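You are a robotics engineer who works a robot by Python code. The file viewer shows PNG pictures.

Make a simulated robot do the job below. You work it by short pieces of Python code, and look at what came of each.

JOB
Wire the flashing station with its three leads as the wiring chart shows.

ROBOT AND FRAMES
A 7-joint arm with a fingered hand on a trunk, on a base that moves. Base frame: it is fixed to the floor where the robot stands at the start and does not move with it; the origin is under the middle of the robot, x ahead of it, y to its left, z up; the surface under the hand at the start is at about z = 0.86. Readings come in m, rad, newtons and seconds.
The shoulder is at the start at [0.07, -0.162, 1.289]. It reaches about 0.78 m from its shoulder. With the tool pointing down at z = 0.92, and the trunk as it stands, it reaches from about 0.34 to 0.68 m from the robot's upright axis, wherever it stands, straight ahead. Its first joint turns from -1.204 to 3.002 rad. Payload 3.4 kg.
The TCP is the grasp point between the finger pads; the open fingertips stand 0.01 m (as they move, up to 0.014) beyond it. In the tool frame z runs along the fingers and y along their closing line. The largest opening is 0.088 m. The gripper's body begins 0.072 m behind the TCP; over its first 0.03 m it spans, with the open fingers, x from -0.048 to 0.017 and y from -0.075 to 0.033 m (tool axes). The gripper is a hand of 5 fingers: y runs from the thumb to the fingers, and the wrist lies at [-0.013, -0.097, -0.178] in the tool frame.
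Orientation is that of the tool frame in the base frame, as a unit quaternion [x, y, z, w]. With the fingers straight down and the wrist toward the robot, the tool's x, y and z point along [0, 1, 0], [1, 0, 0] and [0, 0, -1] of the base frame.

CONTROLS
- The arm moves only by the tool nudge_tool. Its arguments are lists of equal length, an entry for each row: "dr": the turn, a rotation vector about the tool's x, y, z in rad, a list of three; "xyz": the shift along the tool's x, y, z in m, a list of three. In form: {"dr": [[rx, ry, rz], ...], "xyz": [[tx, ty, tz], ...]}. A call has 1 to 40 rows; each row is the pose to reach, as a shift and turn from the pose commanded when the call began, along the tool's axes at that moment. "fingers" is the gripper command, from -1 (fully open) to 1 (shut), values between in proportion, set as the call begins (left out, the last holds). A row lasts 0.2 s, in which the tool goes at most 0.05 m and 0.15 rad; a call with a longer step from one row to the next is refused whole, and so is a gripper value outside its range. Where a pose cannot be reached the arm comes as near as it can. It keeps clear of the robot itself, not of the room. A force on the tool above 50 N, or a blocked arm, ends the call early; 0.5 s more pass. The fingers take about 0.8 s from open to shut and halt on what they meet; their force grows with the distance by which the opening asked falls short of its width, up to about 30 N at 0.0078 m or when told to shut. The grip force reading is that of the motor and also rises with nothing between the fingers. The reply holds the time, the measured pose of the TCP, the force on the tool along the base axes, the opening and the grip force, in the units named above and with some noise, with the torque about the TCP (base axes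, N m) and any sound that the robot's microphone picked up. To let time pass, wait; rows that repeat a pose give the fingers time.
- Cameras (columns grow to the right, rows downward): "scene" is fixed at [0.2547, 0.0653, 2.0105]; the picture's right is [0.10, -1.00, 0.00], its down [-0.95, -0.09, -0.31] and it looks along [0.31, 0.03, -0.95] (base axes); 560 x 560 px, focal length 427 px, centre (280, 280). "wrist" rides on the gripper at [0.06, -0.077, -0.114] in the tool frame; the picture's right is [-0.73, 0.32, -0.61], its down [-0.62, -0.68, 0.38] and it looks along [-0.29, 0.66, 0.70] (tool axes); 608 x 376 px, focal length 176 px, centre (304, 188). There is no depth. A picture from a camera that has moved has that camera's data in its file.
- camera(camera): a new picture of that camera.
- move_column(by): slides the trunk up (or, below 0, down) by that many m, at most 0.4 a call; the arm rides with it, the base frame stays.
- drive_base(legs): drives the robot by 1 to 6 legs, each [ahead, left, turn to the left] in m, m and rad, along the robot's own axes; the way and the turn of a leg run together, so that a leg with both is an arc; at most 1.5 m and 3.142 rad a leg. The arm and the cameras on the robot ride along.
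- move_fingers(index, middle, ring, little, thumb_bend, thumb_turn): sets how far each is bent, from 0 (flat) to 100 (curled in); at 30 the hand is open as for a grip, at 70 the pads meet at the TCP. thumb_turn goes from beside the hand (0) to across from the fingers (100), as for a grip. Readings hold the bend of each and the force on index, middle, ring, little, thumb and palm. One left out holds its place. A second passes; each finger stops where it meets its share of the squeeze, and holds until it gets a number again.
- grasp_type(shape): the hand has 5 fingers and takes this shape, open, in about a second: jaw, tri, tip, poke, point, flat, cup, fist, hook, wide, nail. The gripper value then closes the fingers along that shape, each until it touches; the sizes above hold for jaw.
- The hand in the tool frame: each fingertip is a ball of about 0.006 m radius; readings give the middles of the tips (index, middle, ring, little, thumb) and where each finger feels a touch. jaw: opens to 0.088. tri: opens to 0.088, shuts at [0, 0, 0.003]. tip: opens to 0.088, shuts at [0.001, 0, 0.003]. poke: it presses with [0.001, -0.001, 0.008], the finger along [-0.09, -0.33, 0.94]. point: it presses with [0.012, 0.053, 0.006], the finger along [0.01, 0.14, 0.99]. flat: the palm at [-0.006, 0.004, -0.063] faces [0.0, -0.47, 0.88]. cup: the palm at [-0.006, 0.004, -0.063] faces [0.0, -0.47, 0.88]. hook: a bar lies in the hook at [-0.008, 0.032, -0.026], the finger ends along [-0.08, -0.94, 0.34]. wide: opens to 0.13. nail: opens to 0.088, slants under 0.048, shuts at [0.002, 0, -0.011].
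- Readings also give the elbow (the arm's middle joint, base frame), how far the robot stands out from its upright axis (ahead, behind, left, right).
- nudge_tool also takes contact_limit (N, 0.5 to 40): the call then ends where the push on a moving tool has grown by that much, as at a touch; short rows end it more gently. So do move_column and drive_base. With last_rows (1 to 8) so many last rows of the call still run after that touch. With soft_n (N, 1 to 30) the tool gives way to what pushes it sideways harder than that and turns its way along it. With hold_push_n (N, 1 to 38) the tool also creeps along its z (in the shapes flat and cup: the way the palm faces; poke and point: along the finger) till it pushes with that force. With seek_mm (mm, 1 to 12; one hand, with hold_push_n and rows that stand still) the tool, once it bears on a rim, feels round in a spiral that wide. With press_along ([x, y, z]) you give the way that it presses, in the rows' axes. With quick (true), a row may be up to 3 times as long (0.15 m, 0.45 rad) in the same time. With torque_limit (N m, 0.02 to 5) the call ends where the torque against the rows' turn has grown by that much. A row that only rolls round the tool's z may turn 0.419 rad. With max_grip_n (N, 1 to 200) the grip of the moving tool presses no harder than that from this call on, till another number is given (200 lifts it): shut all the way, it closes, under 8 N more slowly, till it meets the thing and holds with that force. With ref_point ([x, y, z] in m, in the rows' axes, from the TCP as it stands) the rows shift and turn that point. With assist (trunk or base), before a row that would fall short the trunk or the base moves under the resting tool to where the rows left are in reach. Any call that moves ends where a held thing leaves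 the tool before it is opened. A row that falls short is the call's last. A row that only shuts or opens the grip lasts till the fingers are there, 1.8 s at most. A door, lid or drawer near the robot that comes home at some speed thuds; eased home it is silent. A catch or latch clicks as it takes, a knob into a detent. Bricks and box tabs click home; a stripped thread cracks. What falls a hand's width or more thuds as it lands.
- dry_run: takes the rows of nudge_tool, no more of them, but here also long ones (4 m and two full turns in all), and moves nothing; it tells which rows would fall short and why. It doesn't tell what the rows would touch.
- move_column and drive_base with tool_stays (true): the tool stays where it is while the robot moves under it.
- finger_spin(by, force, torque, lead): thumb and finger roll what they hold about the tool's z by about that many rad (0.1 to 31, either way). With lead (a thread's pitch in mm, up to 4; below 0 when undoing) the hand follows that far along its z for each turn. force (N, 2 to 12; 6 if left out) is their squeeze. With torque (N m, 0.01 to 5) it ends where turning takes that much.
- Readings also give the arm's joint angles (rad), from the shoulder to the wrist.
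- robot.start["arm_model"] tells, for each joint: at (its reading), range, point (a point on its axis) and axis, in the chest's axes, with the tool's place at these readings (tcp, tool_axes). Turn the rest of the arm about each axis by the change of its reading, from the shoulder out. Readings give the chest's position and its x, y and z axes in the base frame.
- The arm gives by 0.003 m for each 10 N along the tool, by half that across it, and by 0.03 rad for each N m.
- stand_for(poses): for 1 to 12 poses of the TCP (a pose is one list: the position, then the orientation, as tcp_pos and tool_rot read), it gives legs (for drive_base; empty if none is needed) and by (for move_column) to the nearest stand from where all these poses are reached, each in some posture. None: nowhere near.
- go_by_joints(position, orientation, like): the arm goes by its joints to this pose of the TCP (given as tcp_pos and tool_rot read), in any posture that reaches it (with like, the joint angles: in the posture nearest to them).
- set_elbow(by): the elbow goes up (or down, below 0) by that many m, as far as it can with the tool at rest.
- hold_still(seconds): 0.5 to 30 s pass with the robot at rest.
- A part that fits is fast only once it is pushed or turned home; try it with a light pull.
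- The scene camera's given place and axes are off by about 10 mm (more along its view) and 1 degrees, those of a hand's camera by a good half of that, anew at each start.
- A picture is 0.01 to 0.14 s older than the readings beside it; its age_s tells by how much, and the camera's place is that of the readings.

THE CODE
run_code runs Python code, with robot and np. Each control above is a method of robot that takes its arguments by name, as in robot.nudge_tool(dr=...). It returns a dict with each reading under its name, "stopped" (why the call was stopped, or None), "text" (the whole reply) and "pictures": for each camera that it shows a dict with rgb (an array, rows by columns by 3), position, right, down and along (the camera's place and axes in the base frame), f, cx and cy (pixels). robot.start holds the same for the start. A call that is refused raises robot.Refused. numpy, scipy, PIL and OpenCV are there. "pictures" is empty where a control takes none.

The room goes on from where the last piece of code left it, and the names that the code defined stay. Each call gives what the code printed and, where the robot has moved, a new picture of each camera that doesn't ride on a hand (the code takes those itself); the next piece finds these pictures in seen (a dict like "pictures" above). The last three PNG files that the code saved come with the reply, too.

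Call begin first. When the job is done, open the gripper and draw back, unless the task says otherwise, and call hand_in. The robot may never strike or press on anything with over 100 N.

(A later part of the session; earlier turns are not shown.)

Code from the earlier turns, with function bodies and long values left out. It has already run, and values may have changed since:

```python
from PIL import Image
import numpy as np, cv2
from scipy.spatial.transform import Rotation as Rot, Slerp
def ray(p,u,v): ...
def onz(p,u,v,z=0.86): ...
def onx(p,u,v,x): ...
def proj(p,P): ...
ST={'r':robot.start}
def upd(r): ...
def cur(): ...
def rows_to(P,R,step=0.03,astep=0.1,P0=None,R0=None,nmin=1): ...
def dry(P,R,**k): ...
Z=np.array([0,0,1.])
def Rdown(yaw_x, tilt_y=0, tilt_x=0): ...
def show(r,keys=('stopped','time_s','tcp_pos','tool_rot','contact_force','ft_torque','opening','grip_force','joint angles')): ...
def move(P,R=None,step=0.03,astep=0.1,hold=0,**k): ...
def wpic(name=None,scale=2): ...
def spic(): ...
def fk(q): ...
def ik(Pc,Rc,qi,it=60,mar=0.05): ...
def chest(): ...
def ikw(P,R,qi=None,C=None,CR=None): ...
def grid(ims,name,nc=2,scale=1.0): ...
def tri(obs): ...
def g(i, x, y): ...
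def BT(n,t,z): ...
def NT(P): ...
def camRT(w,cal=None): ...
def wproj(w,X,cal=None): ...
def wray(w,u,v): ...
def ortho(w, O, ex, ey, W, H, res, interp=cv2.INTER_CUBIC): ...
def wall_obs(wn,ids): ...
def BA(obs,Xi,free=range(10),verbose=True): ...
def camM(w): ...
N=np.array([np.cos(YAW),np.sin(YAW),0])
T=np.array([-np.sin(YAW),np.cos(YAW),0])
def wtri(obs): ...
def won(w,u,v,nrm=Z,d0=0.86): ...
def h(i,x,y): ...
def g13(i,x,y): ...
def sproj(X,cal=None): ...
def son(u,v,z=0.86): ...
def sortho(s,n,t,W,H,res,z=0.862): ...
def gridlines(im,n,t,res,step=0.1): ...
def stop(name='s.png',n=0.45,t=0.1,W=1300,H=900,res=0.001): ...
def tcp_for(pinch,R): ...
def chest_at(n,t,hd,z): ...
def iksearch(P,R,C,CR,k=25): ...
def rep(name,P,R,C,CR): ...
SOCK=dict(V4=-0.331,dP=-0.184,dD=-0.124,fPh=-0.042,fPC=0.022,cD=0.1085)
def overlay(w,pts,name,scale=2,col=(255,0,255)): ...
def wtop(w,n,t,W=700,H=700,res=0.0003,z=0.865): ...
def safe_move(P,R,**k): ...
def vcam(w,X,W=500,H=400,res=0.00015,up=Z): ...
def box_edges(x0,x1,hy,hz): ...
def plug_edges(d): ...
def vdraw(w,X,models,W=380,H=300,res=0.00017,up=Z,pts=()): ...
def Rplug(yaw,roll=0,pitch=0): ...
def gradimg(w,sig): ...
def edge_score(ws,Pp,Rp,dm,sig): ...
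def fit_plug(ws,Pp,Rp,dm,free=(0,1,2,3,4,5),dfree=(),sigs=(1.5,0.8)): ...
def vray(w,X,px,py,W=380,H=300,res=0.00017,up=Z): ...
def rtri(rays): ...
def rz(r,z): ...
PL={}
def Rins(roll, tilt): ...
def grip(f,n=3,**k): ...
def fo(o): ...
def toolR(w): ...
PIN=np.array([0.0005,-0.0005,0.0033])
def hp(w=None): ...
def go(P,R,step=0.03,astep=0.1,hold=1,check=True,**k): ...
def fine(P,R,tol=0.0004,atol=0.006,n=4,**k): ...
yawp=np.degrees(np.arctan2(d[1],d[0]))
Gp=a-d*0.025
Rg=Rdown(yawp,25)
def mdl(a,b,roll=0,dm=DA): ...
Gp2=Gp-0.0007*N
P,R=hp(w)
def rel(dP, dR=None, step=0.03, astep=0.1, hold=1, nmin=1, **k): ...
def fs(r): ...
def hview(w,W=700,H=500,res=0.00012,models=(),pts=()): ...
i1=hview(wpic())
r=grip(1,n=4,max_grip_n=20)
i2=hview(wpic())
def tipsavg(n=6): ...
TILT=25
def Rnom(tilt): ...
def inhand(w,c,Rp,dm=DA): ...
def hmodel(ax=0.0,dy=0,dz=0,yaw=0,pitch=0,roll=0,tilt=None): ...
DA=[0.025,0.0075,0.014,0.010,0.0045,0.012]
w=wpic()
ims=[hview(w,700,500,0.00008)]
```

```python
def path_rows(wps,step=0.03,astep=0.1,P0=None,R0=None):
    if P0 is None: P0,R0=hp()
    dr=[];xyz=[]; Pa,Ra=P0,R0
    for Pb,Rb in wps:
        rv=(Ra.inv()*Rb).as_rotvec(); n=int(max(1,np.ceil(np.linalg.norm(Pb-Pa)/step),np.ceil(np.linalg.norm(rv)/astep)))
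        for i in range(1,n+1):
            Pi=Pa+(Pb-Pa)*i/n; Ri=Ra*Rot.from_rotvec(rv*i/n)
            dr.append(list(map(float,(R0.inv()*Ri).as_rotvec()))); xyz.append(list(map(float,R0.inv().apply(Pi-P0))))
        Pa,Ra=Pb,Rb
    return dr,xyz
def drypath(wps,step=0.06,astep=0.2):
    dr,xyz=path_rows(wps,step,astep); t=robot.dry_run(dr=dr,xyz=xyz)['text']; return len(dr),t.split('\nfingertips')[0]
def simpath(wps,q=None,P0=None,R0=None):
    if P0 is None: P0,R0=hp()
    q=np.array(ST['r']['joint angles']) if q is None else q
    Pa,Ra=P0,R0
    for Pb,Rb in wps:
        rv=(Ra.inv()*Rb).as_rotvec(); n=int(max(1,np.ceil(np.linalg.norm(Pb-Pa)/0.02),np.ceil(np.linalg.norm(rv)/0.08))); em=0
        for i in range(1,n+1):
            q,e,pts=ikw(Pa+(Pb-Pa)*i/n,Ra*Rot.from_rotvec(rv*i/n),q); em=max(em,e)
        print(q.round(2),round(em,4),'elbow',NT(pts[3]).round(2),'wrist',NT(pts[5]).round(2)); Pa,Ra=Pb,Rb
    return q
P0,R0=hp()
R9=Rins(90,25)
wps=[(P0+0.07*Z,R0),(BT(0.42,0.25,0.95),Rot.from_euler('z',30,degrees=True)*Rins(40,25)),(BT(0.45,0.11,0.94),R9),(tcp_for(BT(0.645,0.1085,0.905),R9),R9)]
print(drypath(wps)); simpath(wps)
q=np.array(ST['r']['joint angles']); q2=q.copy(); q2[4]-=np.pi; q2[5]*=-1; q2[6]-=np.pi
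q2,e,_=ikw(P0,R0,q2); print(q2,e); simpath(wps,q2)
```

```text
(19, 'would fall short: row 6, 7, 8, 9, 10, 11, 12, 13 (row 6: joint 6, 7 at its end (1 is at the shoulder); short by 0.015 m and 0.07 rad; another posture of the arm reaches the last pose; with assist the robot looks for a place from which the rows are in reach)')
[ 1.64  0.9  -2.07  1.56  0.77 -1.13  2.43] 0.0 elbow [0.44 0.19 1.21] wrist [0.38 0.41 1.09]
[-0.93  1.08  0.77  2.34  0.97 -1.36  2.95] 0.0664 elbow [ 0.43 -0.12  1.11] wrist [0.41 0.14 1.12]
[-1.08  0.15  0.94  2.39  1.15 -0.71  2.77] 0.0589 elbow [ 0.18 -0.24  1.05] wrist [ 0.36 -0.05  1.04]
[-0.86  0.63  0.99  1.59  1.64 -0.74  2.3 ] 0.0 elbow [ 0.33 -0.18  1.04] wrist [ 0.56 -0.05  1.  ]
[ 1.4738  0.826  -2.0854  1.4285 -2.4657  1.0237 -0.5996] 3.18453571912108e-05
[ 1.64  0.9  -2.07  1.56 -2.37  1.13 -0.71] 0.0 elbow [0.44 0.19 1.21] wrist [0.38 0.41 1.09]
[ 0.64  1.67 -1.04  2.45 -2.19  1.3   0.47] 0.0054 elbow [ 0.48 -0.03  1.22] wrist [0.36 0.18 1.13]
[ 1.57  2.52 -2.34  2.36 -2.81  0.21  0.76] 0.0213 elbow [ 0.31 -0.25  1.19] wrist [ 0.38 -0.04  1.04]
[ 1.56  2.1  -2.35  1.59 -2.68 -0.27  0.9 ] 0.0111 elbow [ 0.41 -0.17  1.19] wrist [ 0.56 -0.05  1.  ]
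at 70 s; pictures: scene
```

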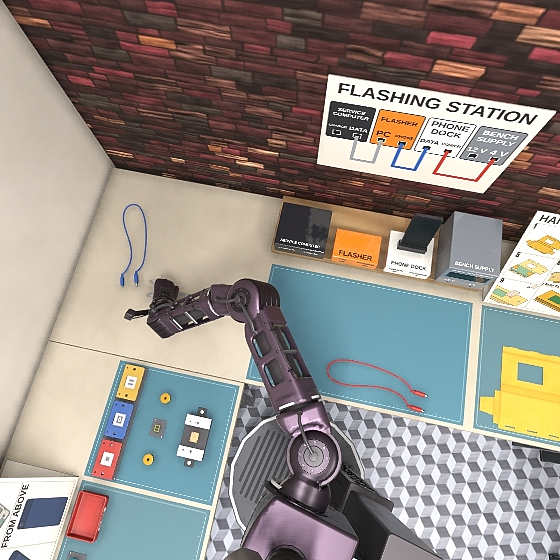

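```python
r=grip(fo(0.02),n=3); fs(r)
r=rel(0.03*Z,step=0.01); w=wpic()
Image.fromarray(vdraw(w,Gp,[mdl(*PL[0]),mdl(*PL[1])],900,600,0.00015,pts=[Gp])).save('a.png')
r=rel(0.10*Z-0.05*T)
for hd in (0,20,40):
  for z in (1.2,1.29):
    C,CR=chest_at(0,0,hd,z)
    for k in ('cD','fPC','dD'):
        s=iksearch(tcp_for(BT(0.64,SOCK[k],0.905),R9),R9,C,CR,10)
        s=[x for x in s if x[1][2]<0 and x[1][4]+x[1][6]<1.5]
        print(hd,z,k,[(round(x[0],2),x[1].round(1).tolist(),NT(x[2][3]).round(2).tolist()) for x in s[:2]])
```

```text
{'opening': 0.0205, 'grip_force': 0.1, 'finger forces': [0.0, 0.1, 0.1, 0.0, 0.1, 0.0], 'contact_force': [0.0, -0.1, -0.2], 'mean force': [-0.12, 0.16, 0.03]} [0.0001, 0.0167, 0.0034] [0.0, -0.0161, 0.0014] []
0 1.2 cD [(np.float64(0.7), [1.3, 0.4, -1.9, 1.1, -0.8, 0.3, -0.9], [0.38, -0.21, 1.12]), (np.float64(0.64), [1.3, 0.4, -1.9, 1.1, -0.7, 0.3, -1.0], [0.38, -0.21, 1.12])]
0 1.2 fPC [(np.float64(0.91), [1.1, 0.6, -1.5, 1.2, -1.1, 0.5, -0.9], [0.35, -0.28, 1.09]), (np.float64(0.9), [1.1, 0.6, -1.5, 1.2, -1.1, 0.5, -0.9], [0.35, -0.28, 1.08])]
0 1.2 dD [(np.float64(0.74), [1.3, 0.8, -1.8, 1.1, -0.4, 0.7, -1.6], [0.33, -0.33, 1.12]), (np.float64(0.71), [1.2, 0.8, -1.6, 1.1, -0.6, 0.7, -1.5], [0.32, -0.34, 1.11])]
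0 1.29 cD [(np.float64(0.64), [1.1, 0.2, -1.7, 0.7, -0.5, 0.4, -1.5], [0.36, -0.16, 1.14]), (np.float64(0.63), [0.9, 0.2, -1.2, 0.7, -1.2, 0.5, -1.2], [0.34, -0.16, 1.11])]
0 1.29 fPC [(np.float64(0.55), [1.2, 0.4, -2.0, 0.8, 0.1, 0.5, -1.9], [0.36, -0.22, 1.16]), (np.float64(0.47), [1.2, 0.4, -2.1, 0.8, 0.2, 0.5, -1.9], [0.37, -0.22, 1.17])]
0 1.29 dD [(np.float64(0.55), [1.0, 0.6, -1.7, 0.6, -0.2, 0.8, -1.9], [0.33, -0.27, 1.15]), (np.float64(0.49), [1.1, 0.6, -2.1, 0.6, 0.2, 0.8, -2.0], [0.34, -0.27, 1.16])]
20 1.2 cD [(np.float64(1.07), [1.0, 0.9, -1.4, 1.4, -1.5, 0.3, -0.4], [0.4, -0.24, 1.1]), (np.float64(0.88), [1.2, 0.9, -1.7, 1.4, -1.3, 0.2, -0.5], [0.41, -0.23, 1.12])]
20 1.2 fPC [(np.float64(0.77), [0.5, 1.0, -0.6, 1.5, -1.5, 0.6, -0.7], [0.34, -0.29, 1.05]), (np.float64(0.25), [1.6, 1.0, -2.3, 1.5, 0.5, 0.2, -2.1], [0.4, -0.26, 1.18])]
20 1.2 dD [(np.float64(0.81), [1.0, 1.3, -1.7, 1.3, -0.2, 0.6, -1.7], [0.34, -0.34, 1.15]), (np.float64(0.75), [1.2, 1.3, -1.8, 1.3, -0.1, 0.6, -1.8], [0.35, -0.33, 1.16])]
20 1.29 cD [(np.float64(1.08), [0.9, 0.8, -1.5, 1.1, -0.8, 0.2, -1.2], [0.39, -0.2, 1.14]), (np.float64(1.07), [0.9, 0.8, -1.5, 1.1, -0.8, 0.2, -1.2], [0.39, -0.2, 1.15])]
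20 1.29 fPC [(np.float64(1.03), [0.9, 1.0, -1.5, 1.2, -0.3, 0.3, -1.7], [0.38, -0.25, 1.16]), (np.float64(1.02), [0.7, 0.9, -1.2, 1.2, -0.8, 0.4, -1.4], [0.36, -0.26, 1.14])]
20 1.29 dD [(np.float64(0.69), [0.6, 1.1, -1.1, 0.9, -0.3, 0.7, -1.9], [0.34, -0.3, 1.16]), (np.float64(0.65), [0.4, 1.1, -0.9, 0.9, -0.6, 0.8, -1.7], [0.33, -0.3, 1.14])]
40 1.2 cD [(np.float64(0.9), [0.5, 1.4, -1.1, 1.6, -1.2, 0.1, -0.7], [0.42, -0.23, 1.14]), (np.float64(0.89), [1.0, 1.4, -1.7, 1.6, -0.3, 0.1, -1.4], [0.43, -0.22, 1.16])]
40 1.2 fPC [(np.float64(0.86), [0.9, 1.6, -1.7, 1.6, 0.4, 0.3, -2.1], [0.4, -0.26, 1.18]), (np.float64(0.86), [0.5, 1.6, -1.3, 1.6, 0.4, 0.3, -2.1], [0.4, -0.25, 1.18])]
40 1.2 dD [(np.float64(0.65), [0.6, 1.7, -1.7, 1.3, 0.6, 0.8, -2.3], [0.39, -0.27, 1.2]), (np.float64(0.54), [-0.2, 1.7, -1.0, 1.3, 0.8, 0.8, -2.5], [0.4, -0.26, 1.22])]
40 1.29 cD [(np.float64(1.18), [0.2, 1.1, -0.7, 1.3, -1.0, 0.2, -1.1], [0.39, -0.21, 1.14]), (np.float64(1.18), [0.4, 1.2, -1.1, 1.3, -0.2, 0.1, -1.8], [0.41, -0.2, 1.17])]
40 1.29 fPC [(np.float64(0.93), [-0.2, 1.1, -0.2, 1.3, -0.8, 0.4, -1.4], [0.36, -0.25, 1.14]), (np.float64(0.54), [1.0, 1.3, -2.0, 1.3, -2.2, -0.5, 0.5], [0.43, -0.2, 1.22])]
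40 1.29 dD [(np.float64(0.63), [-0.4, 1.3, -0.4, 1.0, 0.1, 0.8, -2.2], [0.37, -0.27, 1.19]), (np.float64(0.51), [0.5, 1.4, -1.8, 1.0, 0.8, 0.9, -2.5], [0.4, -0.24, 1.21])]
at 74 s; pictures: scene, a.png
```

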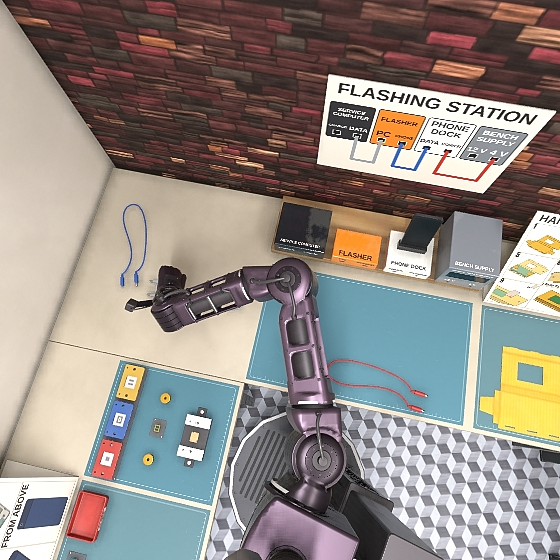

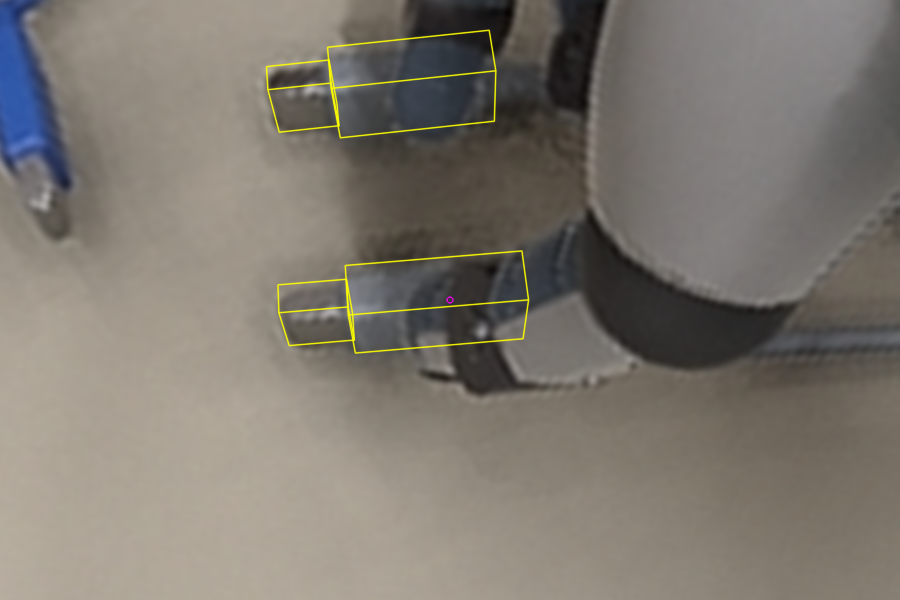

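```python
def gj(P,R,like):
    q,e,pts=ikw(P,R,like); print('plan',q.round(2),round(e,4))
    r=upd(robot.go_by_joints(position=list(map(float,P)),orientation=list(map(float,R.as_quat())),like=list(map(float,q)))); show(r,('stopped','tcp_pos','contact_force','joint angles')); return r
Ph=BT(0.47,0.40,1.07); Rh=Rdown(yawp,25,-15)
r=go(Ph,Rh); q=np.array(r['joint angles']); print(q)
q2=q.copy(); q2[4]-=np.pi; q2[5]*=-1; q2[6]-=np.pi
r=gj(Ph,Rh,q2)
Gp2=Gp-0.0004*N
r=go(tcp_for(Gp2+0.02*Z,Rg),Rg); print(fine(tcp_for(Gp2+0.02*Z,Rg),Rg)); show(ST['r'])
w=wpic()
Image.fromarray(vdraw(w,Gp,[mdl(*PL[0]),mdl(*PL[1])],900,600,0.00015,pts=[Gp])).save('a.png')
```

```text
Traceback (most recent call last):
  File "code33", line 6, in <module>
    r=go(Ph,Rh); q=np.array(r['joint angles']); print(q)
  File "code27", line 11, in go
    if not t.startswith('every'): raise RuntimeError(t[:400])
                                  ^^^^^^^^^^^^^^^^^^^^^^^^^^^
RuntimeError: would fall short: row 4 (row 4: joint 3, 6 at its end (1 is at the shoulder); short by 0.022 m and 0.07 rad; the last pose is in reach with the trunk moved by -0.05 m; with assist the robot looks for a place from which the rows are in reach)
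fingertips at the last pose, as now bent (base frame): [[0.535, 0.339, 1.071], [0.504, 0.318, 1.102], [0.499, 0.303, 1.101], [0.496, 0.293, 1.102], [0.502, 0.
at 74 s; pictures: scene
```

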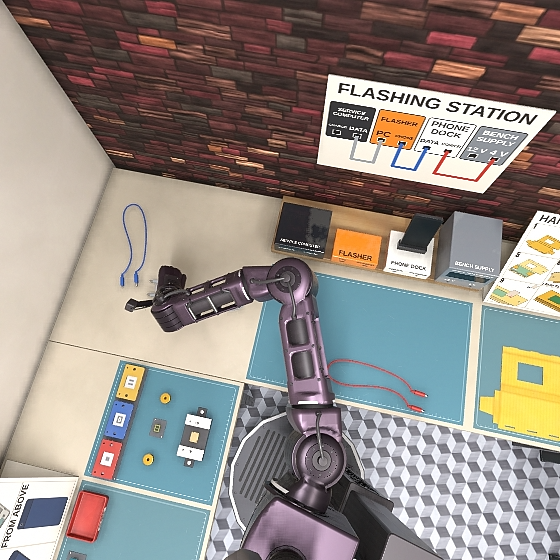

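```python
r=upd(robot.move_column(by=0.06))
Ph,Rh=hp(); print(NT(Ph)); q=np.array(r['joint angles']); print(q)
q2=q.copy(); q2[4]-=np.pi; q2[5]*=-1; q2[6]-=np.pi
r=gj(Ph,Rh,q2)
Gp2=Gp-0.0004*N
r=go(tcp_for(Gp2+0.02*Z,Rg),Rg); print(fine(tcp_for(Gp2+0.02*Z,Rg),Rg)); show(ST['r']); print(ST['r']['chest position'])
w=wpic()
Image.fromarray(vdraw(w,Gp,[mdl(*PL[0]),mdl(*PL[1])],900,600,0.00015,pts=[Gp])).save('a.png')
```

```text
[0.4664 0.4583 1.0598]
[ 1.773  1.101 -2.009  1.836  0.801 -1.302  2.344]
plan [ 1.77  1.1  -2.01  1.84 -2.35  1.3  -0.79] 0.0
{'stopped': None, 'tcp_pos': [0.5179, 0.3986, 1.0602], 'contact_force': [0.1, 0.6, 0.0], 'joint angles': [1.777, 1.1, -2.009, 1.845, -2.342, 1.309, -0.794]}
(array([-0.0009,  0.0013,  0.0014]), 0.008093451401913941)
{'stopped': None, 'time_s': 84.5, 'tcp_pos': [0.5278, 0.4485, 0.8927], 'tool_rot': [0.703, 0.677, 0.157, -0.153], 'contact_force': [0.5, -0.3, 0.5], 'ft_torque': [-0.02, -0.01, -0.05], 'opening': 0.0203, 'grip_force': 0.0, 'joint angles': [1.37, 0.789, -2.054, 1.33, -2.524, 0.963, -0.571]}
[0.0021, 0.0002, 1.2651]
at 84 s; pictures: scene, a.png
```

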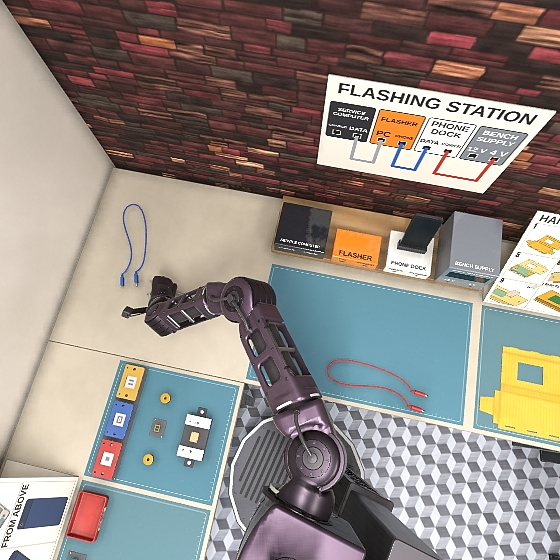

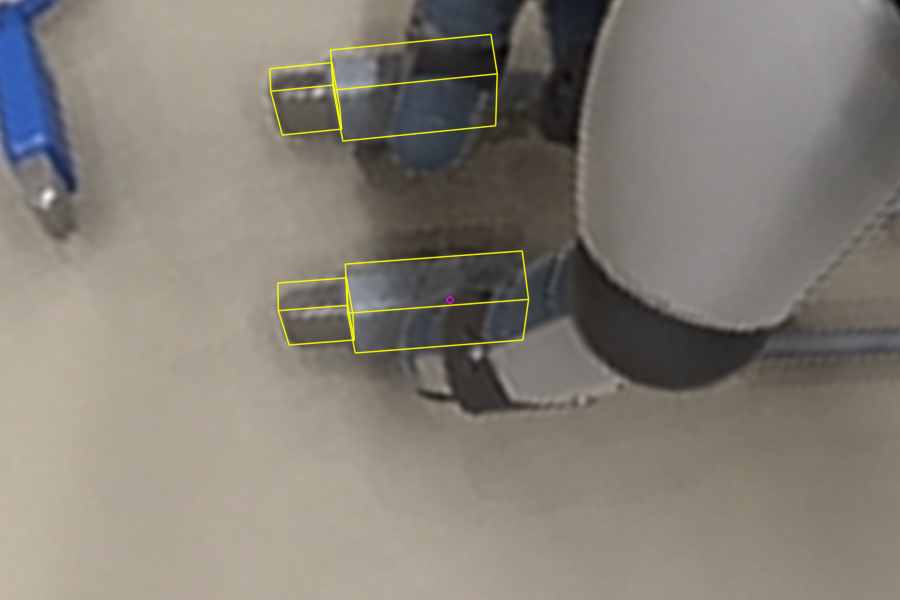

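```python
def descend_touch(Gp,Rg,above=0.005):
    r=go(tcp_for(Gp+above*Z,Rg),Rg,step=0.005,contact_limit=3)
    if not r['stopped']: r=rel(-(above+0.005)*Z,step=0.001,hold=0,contact_limit=2)
    w=wpic(); P,R=hp(w); print('pinch cam',NT(P+R.apply(PIN)),'tcp',NT(cur()[0]+R.apply(PIN)),'want',NT(Gp)); return w
w=descend_touch(Gp2-0.0005*T,Rg); i0=hview(w)
r=rel(0.0008*Z)
r=grip(1,n=4,max_grip_n=6); fs(r); i1=hview(wpic())
r=grip(1,n=4,max_grip_n=25); fs(r); 
print(tipsavg(4))
w=wpic(); i2=hview(w); i3=hview(w,models=[inhand(w,*hmodel(0.002,yaw=5))])
grid([i0,i1,i2,i3],'a.png')
```

```text
STOPPED stopped in row 8: the force on the tool changed by as much as was asked; the commanded pos [0.0, -0.4, 1.0]
pinch cam [0.467  0.507  0.8659] tcp [0.4708 0.506  0.867 ] want [0.4672 0.5093 0.8668]
{'opening': 0.0023, 'grip_force': 3.1, 'finger forces': [3.6, 0.1, 0.0, 0.0, 3.7, 0.0], 'contact_force': [-0.2, -0.8, 0.0], 'mean force': [0.05, -0.11, 0.13]} [0.0001, 0.0079, 0.0041] [-0.0001, -0.0093, 0.0028] [('touch', [[0.0014, 0.0034, 0.0036], None, None, None, [-0.0007, -0.0037, 0.0034]])]
{'opening': 0.0023, 'grip_force': 11.1, 'finger forces': [11.8, 0.0, 0.0, 0.1, 11.9, 0.0], 'contact_force': [-0.5, 1.0, 0.0], 'mean force': [-0.02, 0.0, -0.1]} [0.0037, 0.0065, 0.004] [-0.0017, -0.007, 0.0018] [('touch', [[0.0034, 0.0039, 0.003], None, None, None, [0.001, -0.0035, 0.0035]])]
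(array([[ 0.0037,  0.0065,  0.004 ],
       [ 0.0041, -0.0078,  0.0024]]), array([[0.    , 0.    , 0.    ],
       [0.0016, 0.0003, 0.0002]]), array([[ 0.0041,  0.0038,  0.0035],
       [ 0.0037, -0.004 ,  0.0031]]))
at 94 s; pictures: scene, a.png
```

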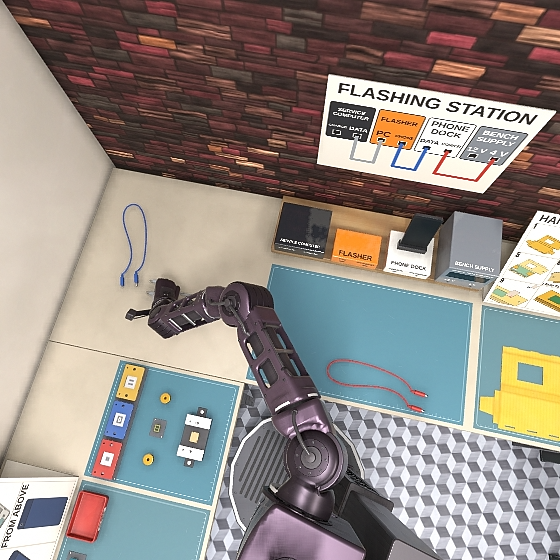

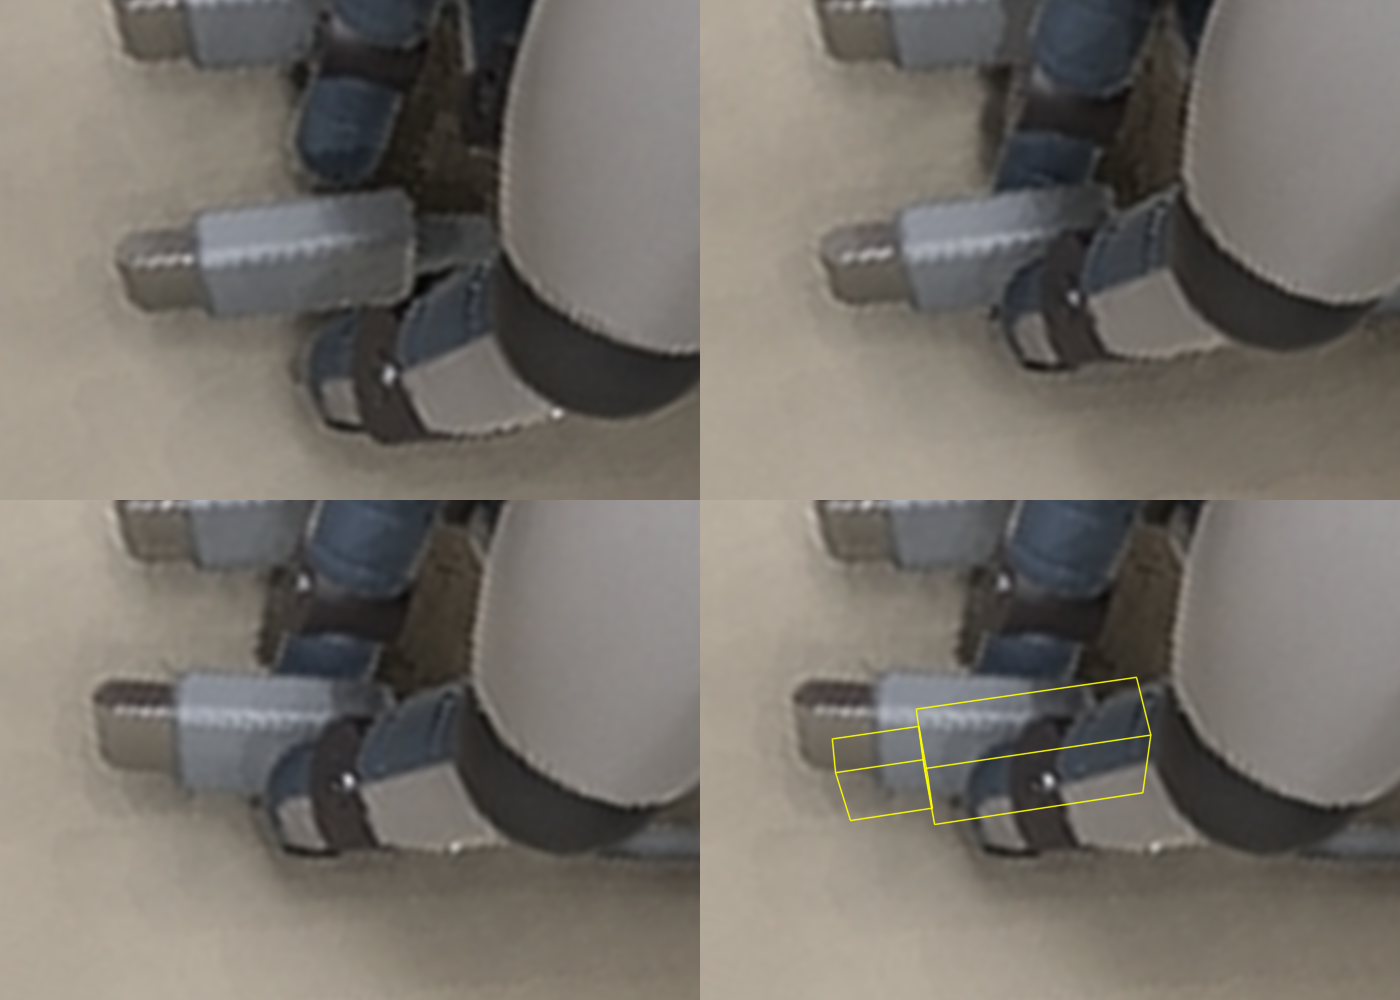

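```python
ims=[]
for i in range(6):
    r=upd(robot.hold_still(seconds=1.5)); fs(r); ims.append(hview(wpic(),500,350))
grid(ims,'a.png',3)
```

```text
{'opening': 0.0014, 'grip_force': 10.8, 'finger forces': [11.0, 0.1, 0.0, 0.0, 11.1, 0.0], 'contact_force': [-0.1, 0.0, 0.0], 'mean force': [0.07, -0.08, -0.15]} [0.0037, 0.0065, 0.004] [0.0025, -0.0082, 0.0036] [('touch', [[0.0037, 0.0039, 0.0049], None, None, None, [0.0019, -0.0039, 0.0033]])]
{'opening': 0.0014, 'grip_force': 10.7, 'finger forces': [11.1, 0.0, 0.1, 0.0, 11.1, 0.0], 'contact_force': [0.1, 0.8, 0.5], 'mean force': [0.14, 0.08, -0.19]} [0.0037, 0.0065, 0.004] [0.0024, -0.0088, 0.0033] [('touch', [[0.0045, 0.0038, 0.0035], None, None, None, [0.0028, -0.0036, 0.003]])]
{'opening': 0.0014, 'grip_force': 11.6, 'finger forces': [11.1, 0.0, 0.1, 0.0, 11.0, 0.1], 'contact_force': [0.2, 0.4, 0.5], 'mean force': [-0.22, -0.19, 0.1]} [0.0037, 0.0065, 0.004] [0.0024, -0.0088, 0.0033] [('touch', [[0.0037, 0.0037, 0.0039], None, None, None, [0.0025, -0.0049, 0.0031]])]
{'opening': 0.0014, 'grip_force': 11.6, 'finger forces': [11.2, 0.1, 0.0, 0.0, 11.0, 0.1], 'contact_force': [0.1, -0.5, 0.6], 'mean force': [0.05, -0.05, 0.03]} [0.0037, 0.0065, 0.004] [0.004, -0.0075, 0.0028] [('touch', [[0.0044, 0.0042, 0.0038], None, None, None, [0.0038, -0.0039, 0.0032]])]
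{'opening': 0.0014, 'grip_force': 11.1, 'finger forces': [11.1, 0.1, 0.0, 0.1, 11.1, 0.1], 'contact_force': [-0.1, 0.3, -0.3], 'mean force': [0.07, -0.01, 0.05]} [0.0037, 0.0065, 0.004] [0.004, -0.0075, 0.0028] [('touch', [[0.0031, 0.0037, 0.0044], None, None, None, [0.0039, -0.0041, 0.0029]])]
{'opening': 0.0014, 'grip_force': 11.4, 'finger forces': [11.1, 0.0, 0.0, 0.0, 11.1, 0.0], 'contact_force': [0.1, 0.2, 0.6], 'mean force': [0.03, -0.2, -0.18]} [0.0037, 0.0065, 0.004] [0.004, -0.0075, 0.0028] [('touch', [[0.0044, 0.0043, 0.0038], None, None, None, [0.0039, -0.0038, 0.0026]])]
at 103 s; pictures: scene, a.png
```

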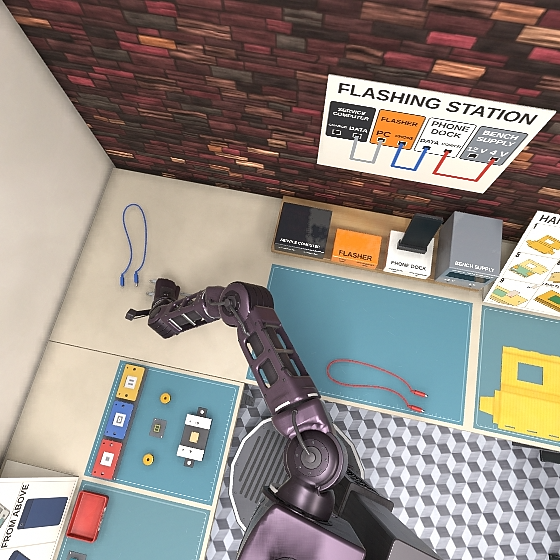

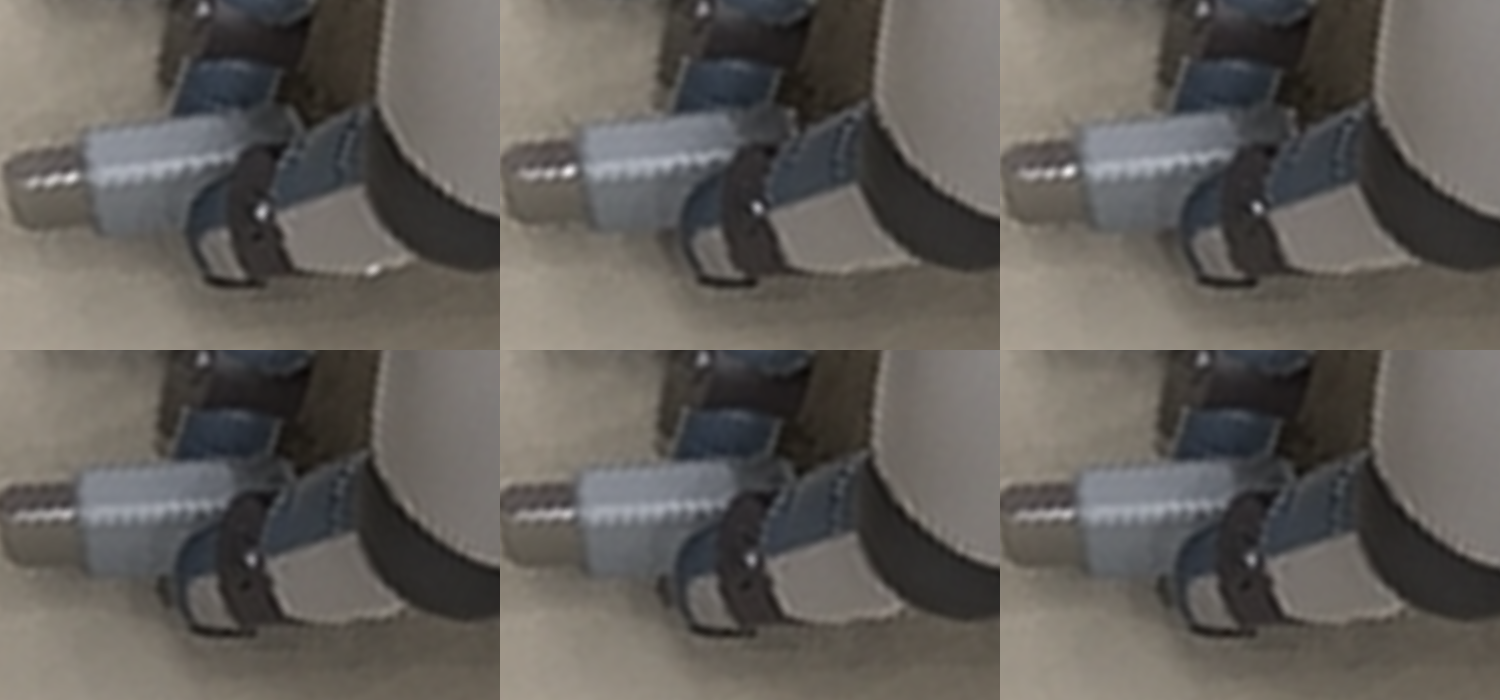

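```python
wref=wpic()
r=rel(0.05*Z,step=0.008); fs(r); i0=hview(wpic())
P,R=hp()
r=go(BT(0.43,0.33,0.93),Rdown(80,25,0),step=0.02); fs(r); i1=hview(wpic())
r=upd(robot.drive_base(legs=[[0,0,-0.72]],tool_stays=True)); show(r); print(r['robot x, y, heading']); fs(r); i2=hview(wpic())
grid([hview(wref),i0,i1,i2],'a.png'); s=stop('b.png',n=0.5,t=0.2,W=1100,H=700)
```

```text
{'opening': 0.0014, 'grip_force': 10.9, 'finger forces': [11.1, 0.1, 0.1, 0.1, 11.1, 0.0], 'contact_force': [0.3, 0.2, 0.1], 'mean force': None} [0.0037, 0.0065, 0.004] [0.004, -0.0075, 0.0028] [('touch', [[0.0044, 0.004, 0.0036], None, None, None, [0.0037, -0.0037, 0.0027]])]
{'opening': 0.0009, 'grip_force': 11.1, 'finger forces': [10.2, 0.0, 0.0, 0.0, 10.4, 0.0], 'contact_force': [0.0, -0.2, -0.8], 'mean force': None} [0.008, 0.0071, 0.0037] [0.0022, -0.0067, 0.003] [('touch', [[0.007, 0.0041, 0.0038], None, None, None, [0.0042, -0.0046, 0.0037]])]
{'stopped': None, 'time_s': 115.2, 'tcp_pos': [0.4686, 0.2779, 0.9336], 'tool_rot': [0.746, 0.63, 0.163, -0.141], 'contact_force': [-1.3, -1.3, -0.6], 'ft_torque': [0.0, 0.0, 0.01], 'opening': 0.0025, 'grip_force': 11.5, 'joint angles': [1.47, 0.258, -2.054, 1.696, -2.543, 1.286, -0.497]}
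[0.0014, 0.0014, 0.506]
{'opening': 0.0025, 'grip_force': 11.5, 'finger forces': [11.6, 0.0, 0.0, 0.0, 11.6, 0.1], 'contact_force': [-1.3, -1.3, -0.6], 'mean force': None} [0.0036, 0.0069, 0.0044] [0.0046, -0.0085, 0.0037] [('touch', [[0.0046, 0.0042, 0.0015], None, None, None, [0.0039, -0.0037, 0.0026]])]
at 115 s; pictures: scene, a.png, b.png
```

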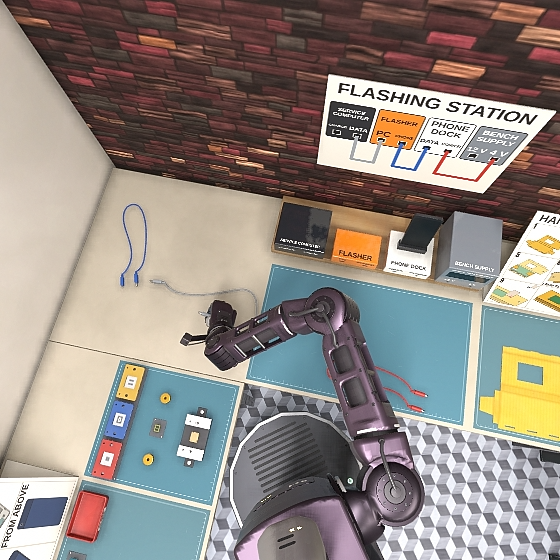

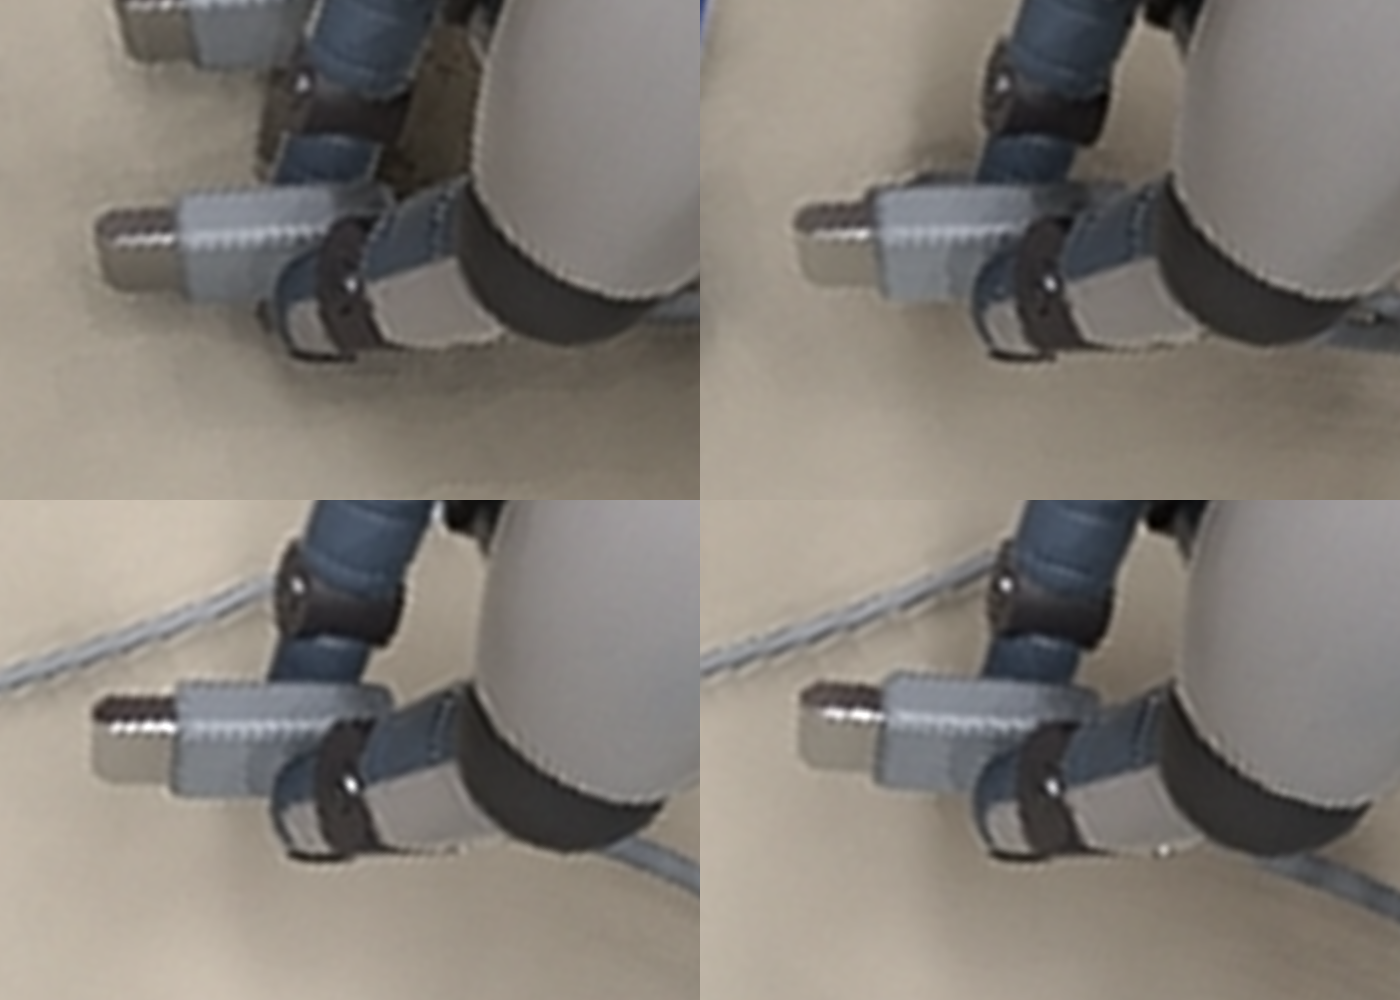

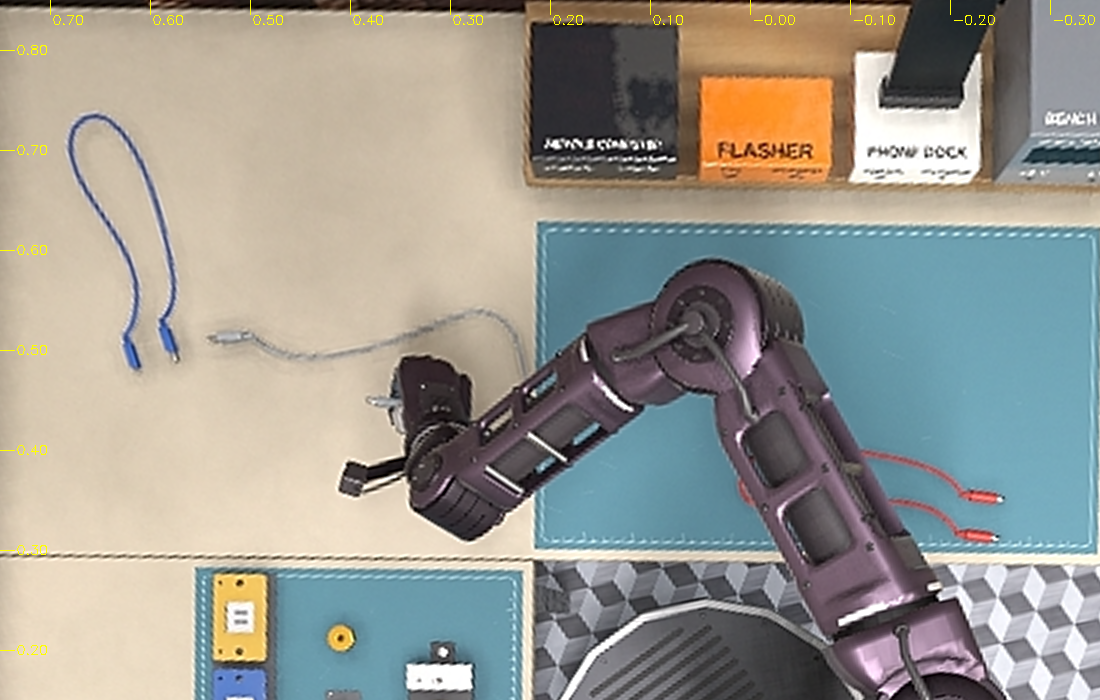

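```python
def run_path(wps,step=0.025,astep=0.1,hold=1,**k):
    for wp in wps:
        r=go(*wp,step=step,astep=astep,hold=hold if wp is wps[-1] else 0,**k)
        print(NT(cur()[0]),r['joint angles'],r['grip_force'],r['contact_force'])
        if r['stopped']: break
    return r
wps=[(BT(0.46,0.22,0.95),Rot.from_euler('z',60,degrees=True)*Rins(50,25)),(BT(0.48,0.15,0.95),Rot.from_euler('z',30,degrees=True)*Rins(80,25)),(BT(0.54,0.11,0.94),R9)]
print(drypath(wps+[(tcp_for(BT(0.645,0.1085,0.905),R9),R9)])); simpath(wps+[(tcp_for(BT(0.645,0.1085,0.905),R9),R9)])
```

```text
(14, 'every row is in reach')
[ 1.42  0.84 -1.85  1.81 -1.84  0.84 -0.63] 0.0 elbow [ 0.46 -0.13  1.22] wrist [0.47 0.12 1.12]
[ 1.18  1.18 -1.78  1.9  -1.64  0.34 -0.47] 0.0 elbow [ 0.42 -0.23  1.2 ] wrist [ 0.47 -0.01  1.07]
[ 0.53  1.21 -1.14  1.91 -2.71  0.31  0.73] 0.0002 elbow [ 0.38 -0.27  1.15] wrist [ 0.45 -0.05  1.04]
[ 1.22  1.02 -2.03  1.35 -2.24 -0.16  0.56] 0.0001 elbow [ 0.43 -0.19  1.19] wrist [ 0.56 -0.05  1.  ]
at 115 s; pictures: scene
```

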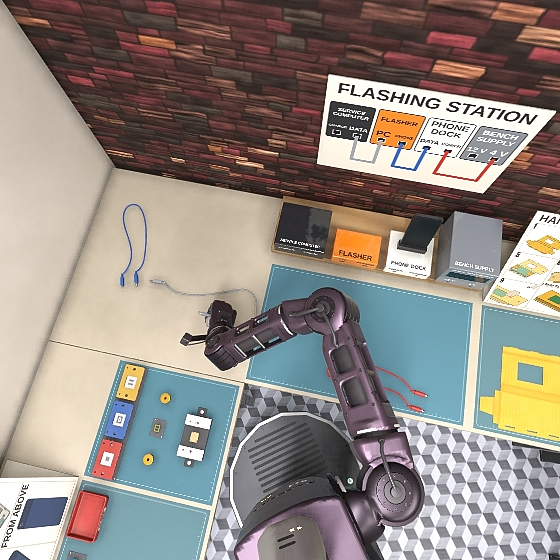

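```python
r=run_path(wps); fs(r)
w=wpic('a.png'); s=spic()
def sview(s,X,W=600,H=500,res=0.0003):
    n,t,z=NT(X); return sortho(s,n,t,W,H,res,z)
P,R=hp(w)
grid([hview(w,600,500),sview(s,P)],'b.png')
```

```text
[0.4641 0.2212 0.9533] [1.454, 0.827, -1.873, 1.798, -1.815, 0.834, -0.637] 11.1 [0.6, -0.6, -0.7]
[0.4821 0.1477 0.9485] [1.234, 1.175, -1.84, 1.899, -1.634, 0.325, -0.466] 11.2 [0.0, 0.5, -0.7]
[0.5404 0.1078 0.94  ] [0.522, 1.213, -1.122, 1.922, -2.705, 0.323, 0.724] 10.9 [0.7, -0.6, 0.0]
{'opening': 0.0023, 'grip_force': 10.9, 'finger forces': [11.4, 0.1, 0.1, 0.0, 11.4, 0.1], 'contact_force': [0.7, -0.6, 0.0], 'mean force': None} [0.0004, 0.0063, 0.0034] [-0.0004, -0.0078, 0.0022] [('touch', [[-0.0003, 0.0031, 0.0036], None, None, None, [-0.0002, -0.0043, 0.0038]])]
at 122 s; pictures: scene, a.png, b.png
```

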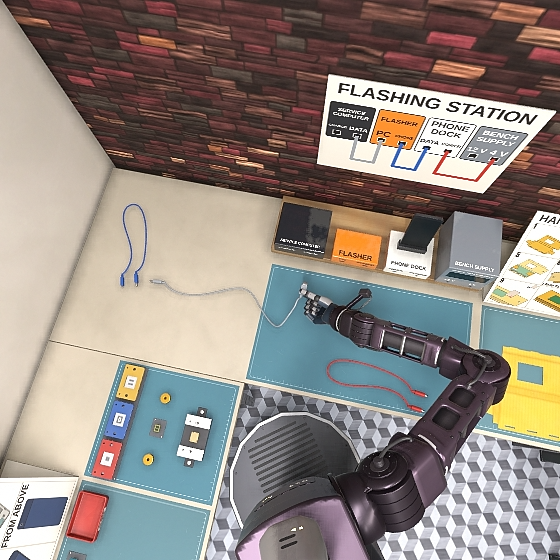

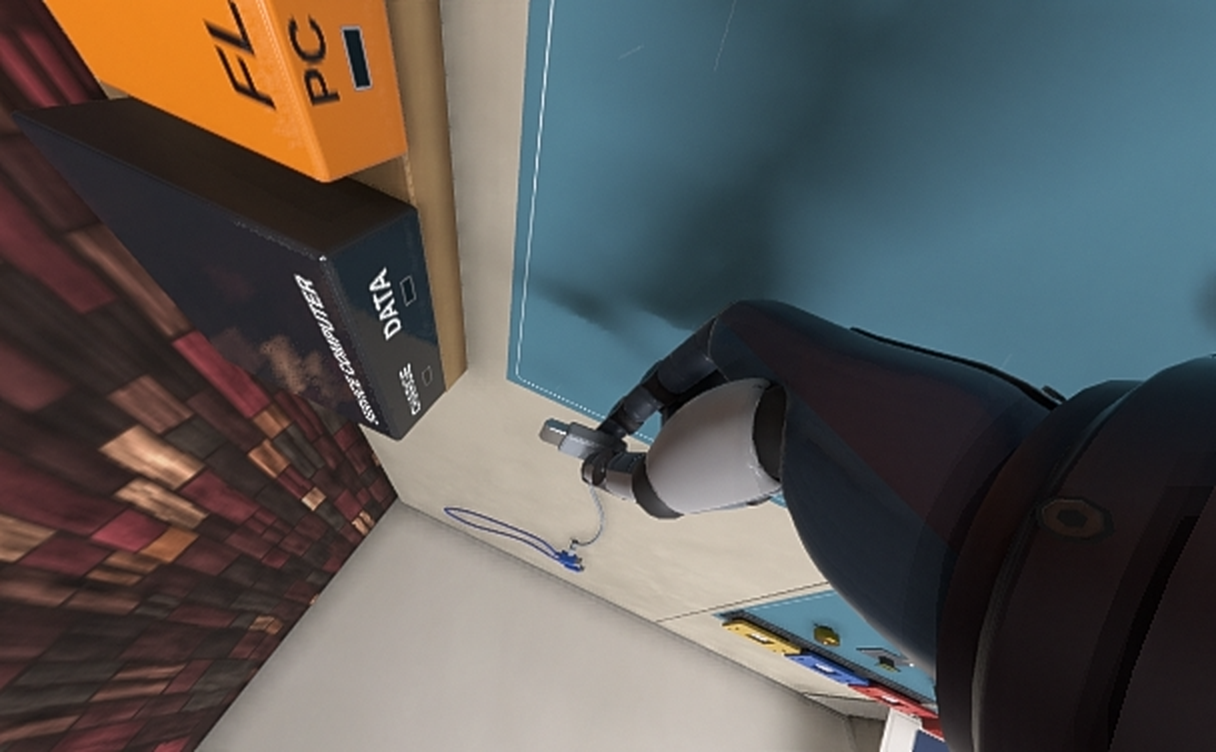

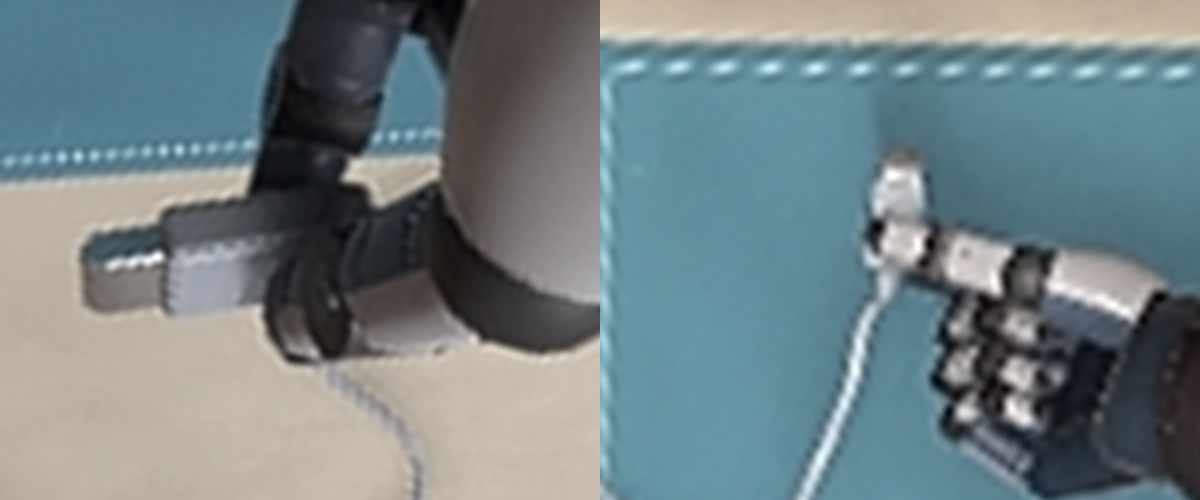

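```python
UPH=np.array([np.sin(0.436),0,-np.cos(0.436)])
HW,HH,HRES=800,500,0.00008
def hzoom(w,models=(),pts=(),cen=0.008):
    P,R=hp(w); return vdraw(w,P+R.apply(PIN+cen*np.array([0.906,0,0.423])),models,HW,HH,HRES,up=R.apply(UPH),pts=pts)
def hray(w,px,py,cen=0.008):
    P,R=hp(w); c,d=vray(w,P+R.apply(PIN+cen*np.array([0.906,0,0.423])),px,py,HW,HH,HRES,up=R.apply(UPH)); return R.inv().apply(c-P),R.inv().apply(d)
def ticks(im_,st=50):
    im_=im_.copy(); H,W=im_.shape[:2]
    for x in range(0,W,st):
        cv2.line(im_,(x,0),(x,6),(255,255,0),1)
        if x%100==0: cv2.putText(im_,str(x),(x+2,18),0,0.4,(255,255,0),1)
    for y in range(0,H,st):
        cv2.line(im_,(0,y),(6,y),(255,255,0),1)
        if y%100==0: cv2.putText(im_,str(y),(8,y+4),0,0.4,(255,255,0),1)
    return im_
DA=[0.024,0.0075,0.0135,0.010,0.0045,0.012]
r=upd(robot.hold_still(seconds=6)); fs(r)
w=wpic()
grid([ticks(hzoom(w)),hzoom(w,[inhand(w,*hmodel(0.003,yaw=6,pitch=-7))])],'a.png')
```

```text
{'opening': 0.0026, 'grip_force': 11.6, 'finger forces': [11.4, 0.1, 0.0, 0.0, 11.4, 0.0], 'contact_force': [0.5, -0.5, -0.3], 'mean force': [-0.01, -0.01, -0.2]} [0.0004, 0.0063, 0.0034] [0.0023, -0.0085, 0.0027] [('touch', [[0.0018, 0.0041, 0.0027], None, None, None, [0.0026, -0.0036, 0.0029]])]
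at 128 s; pictures: scene, a.png
```

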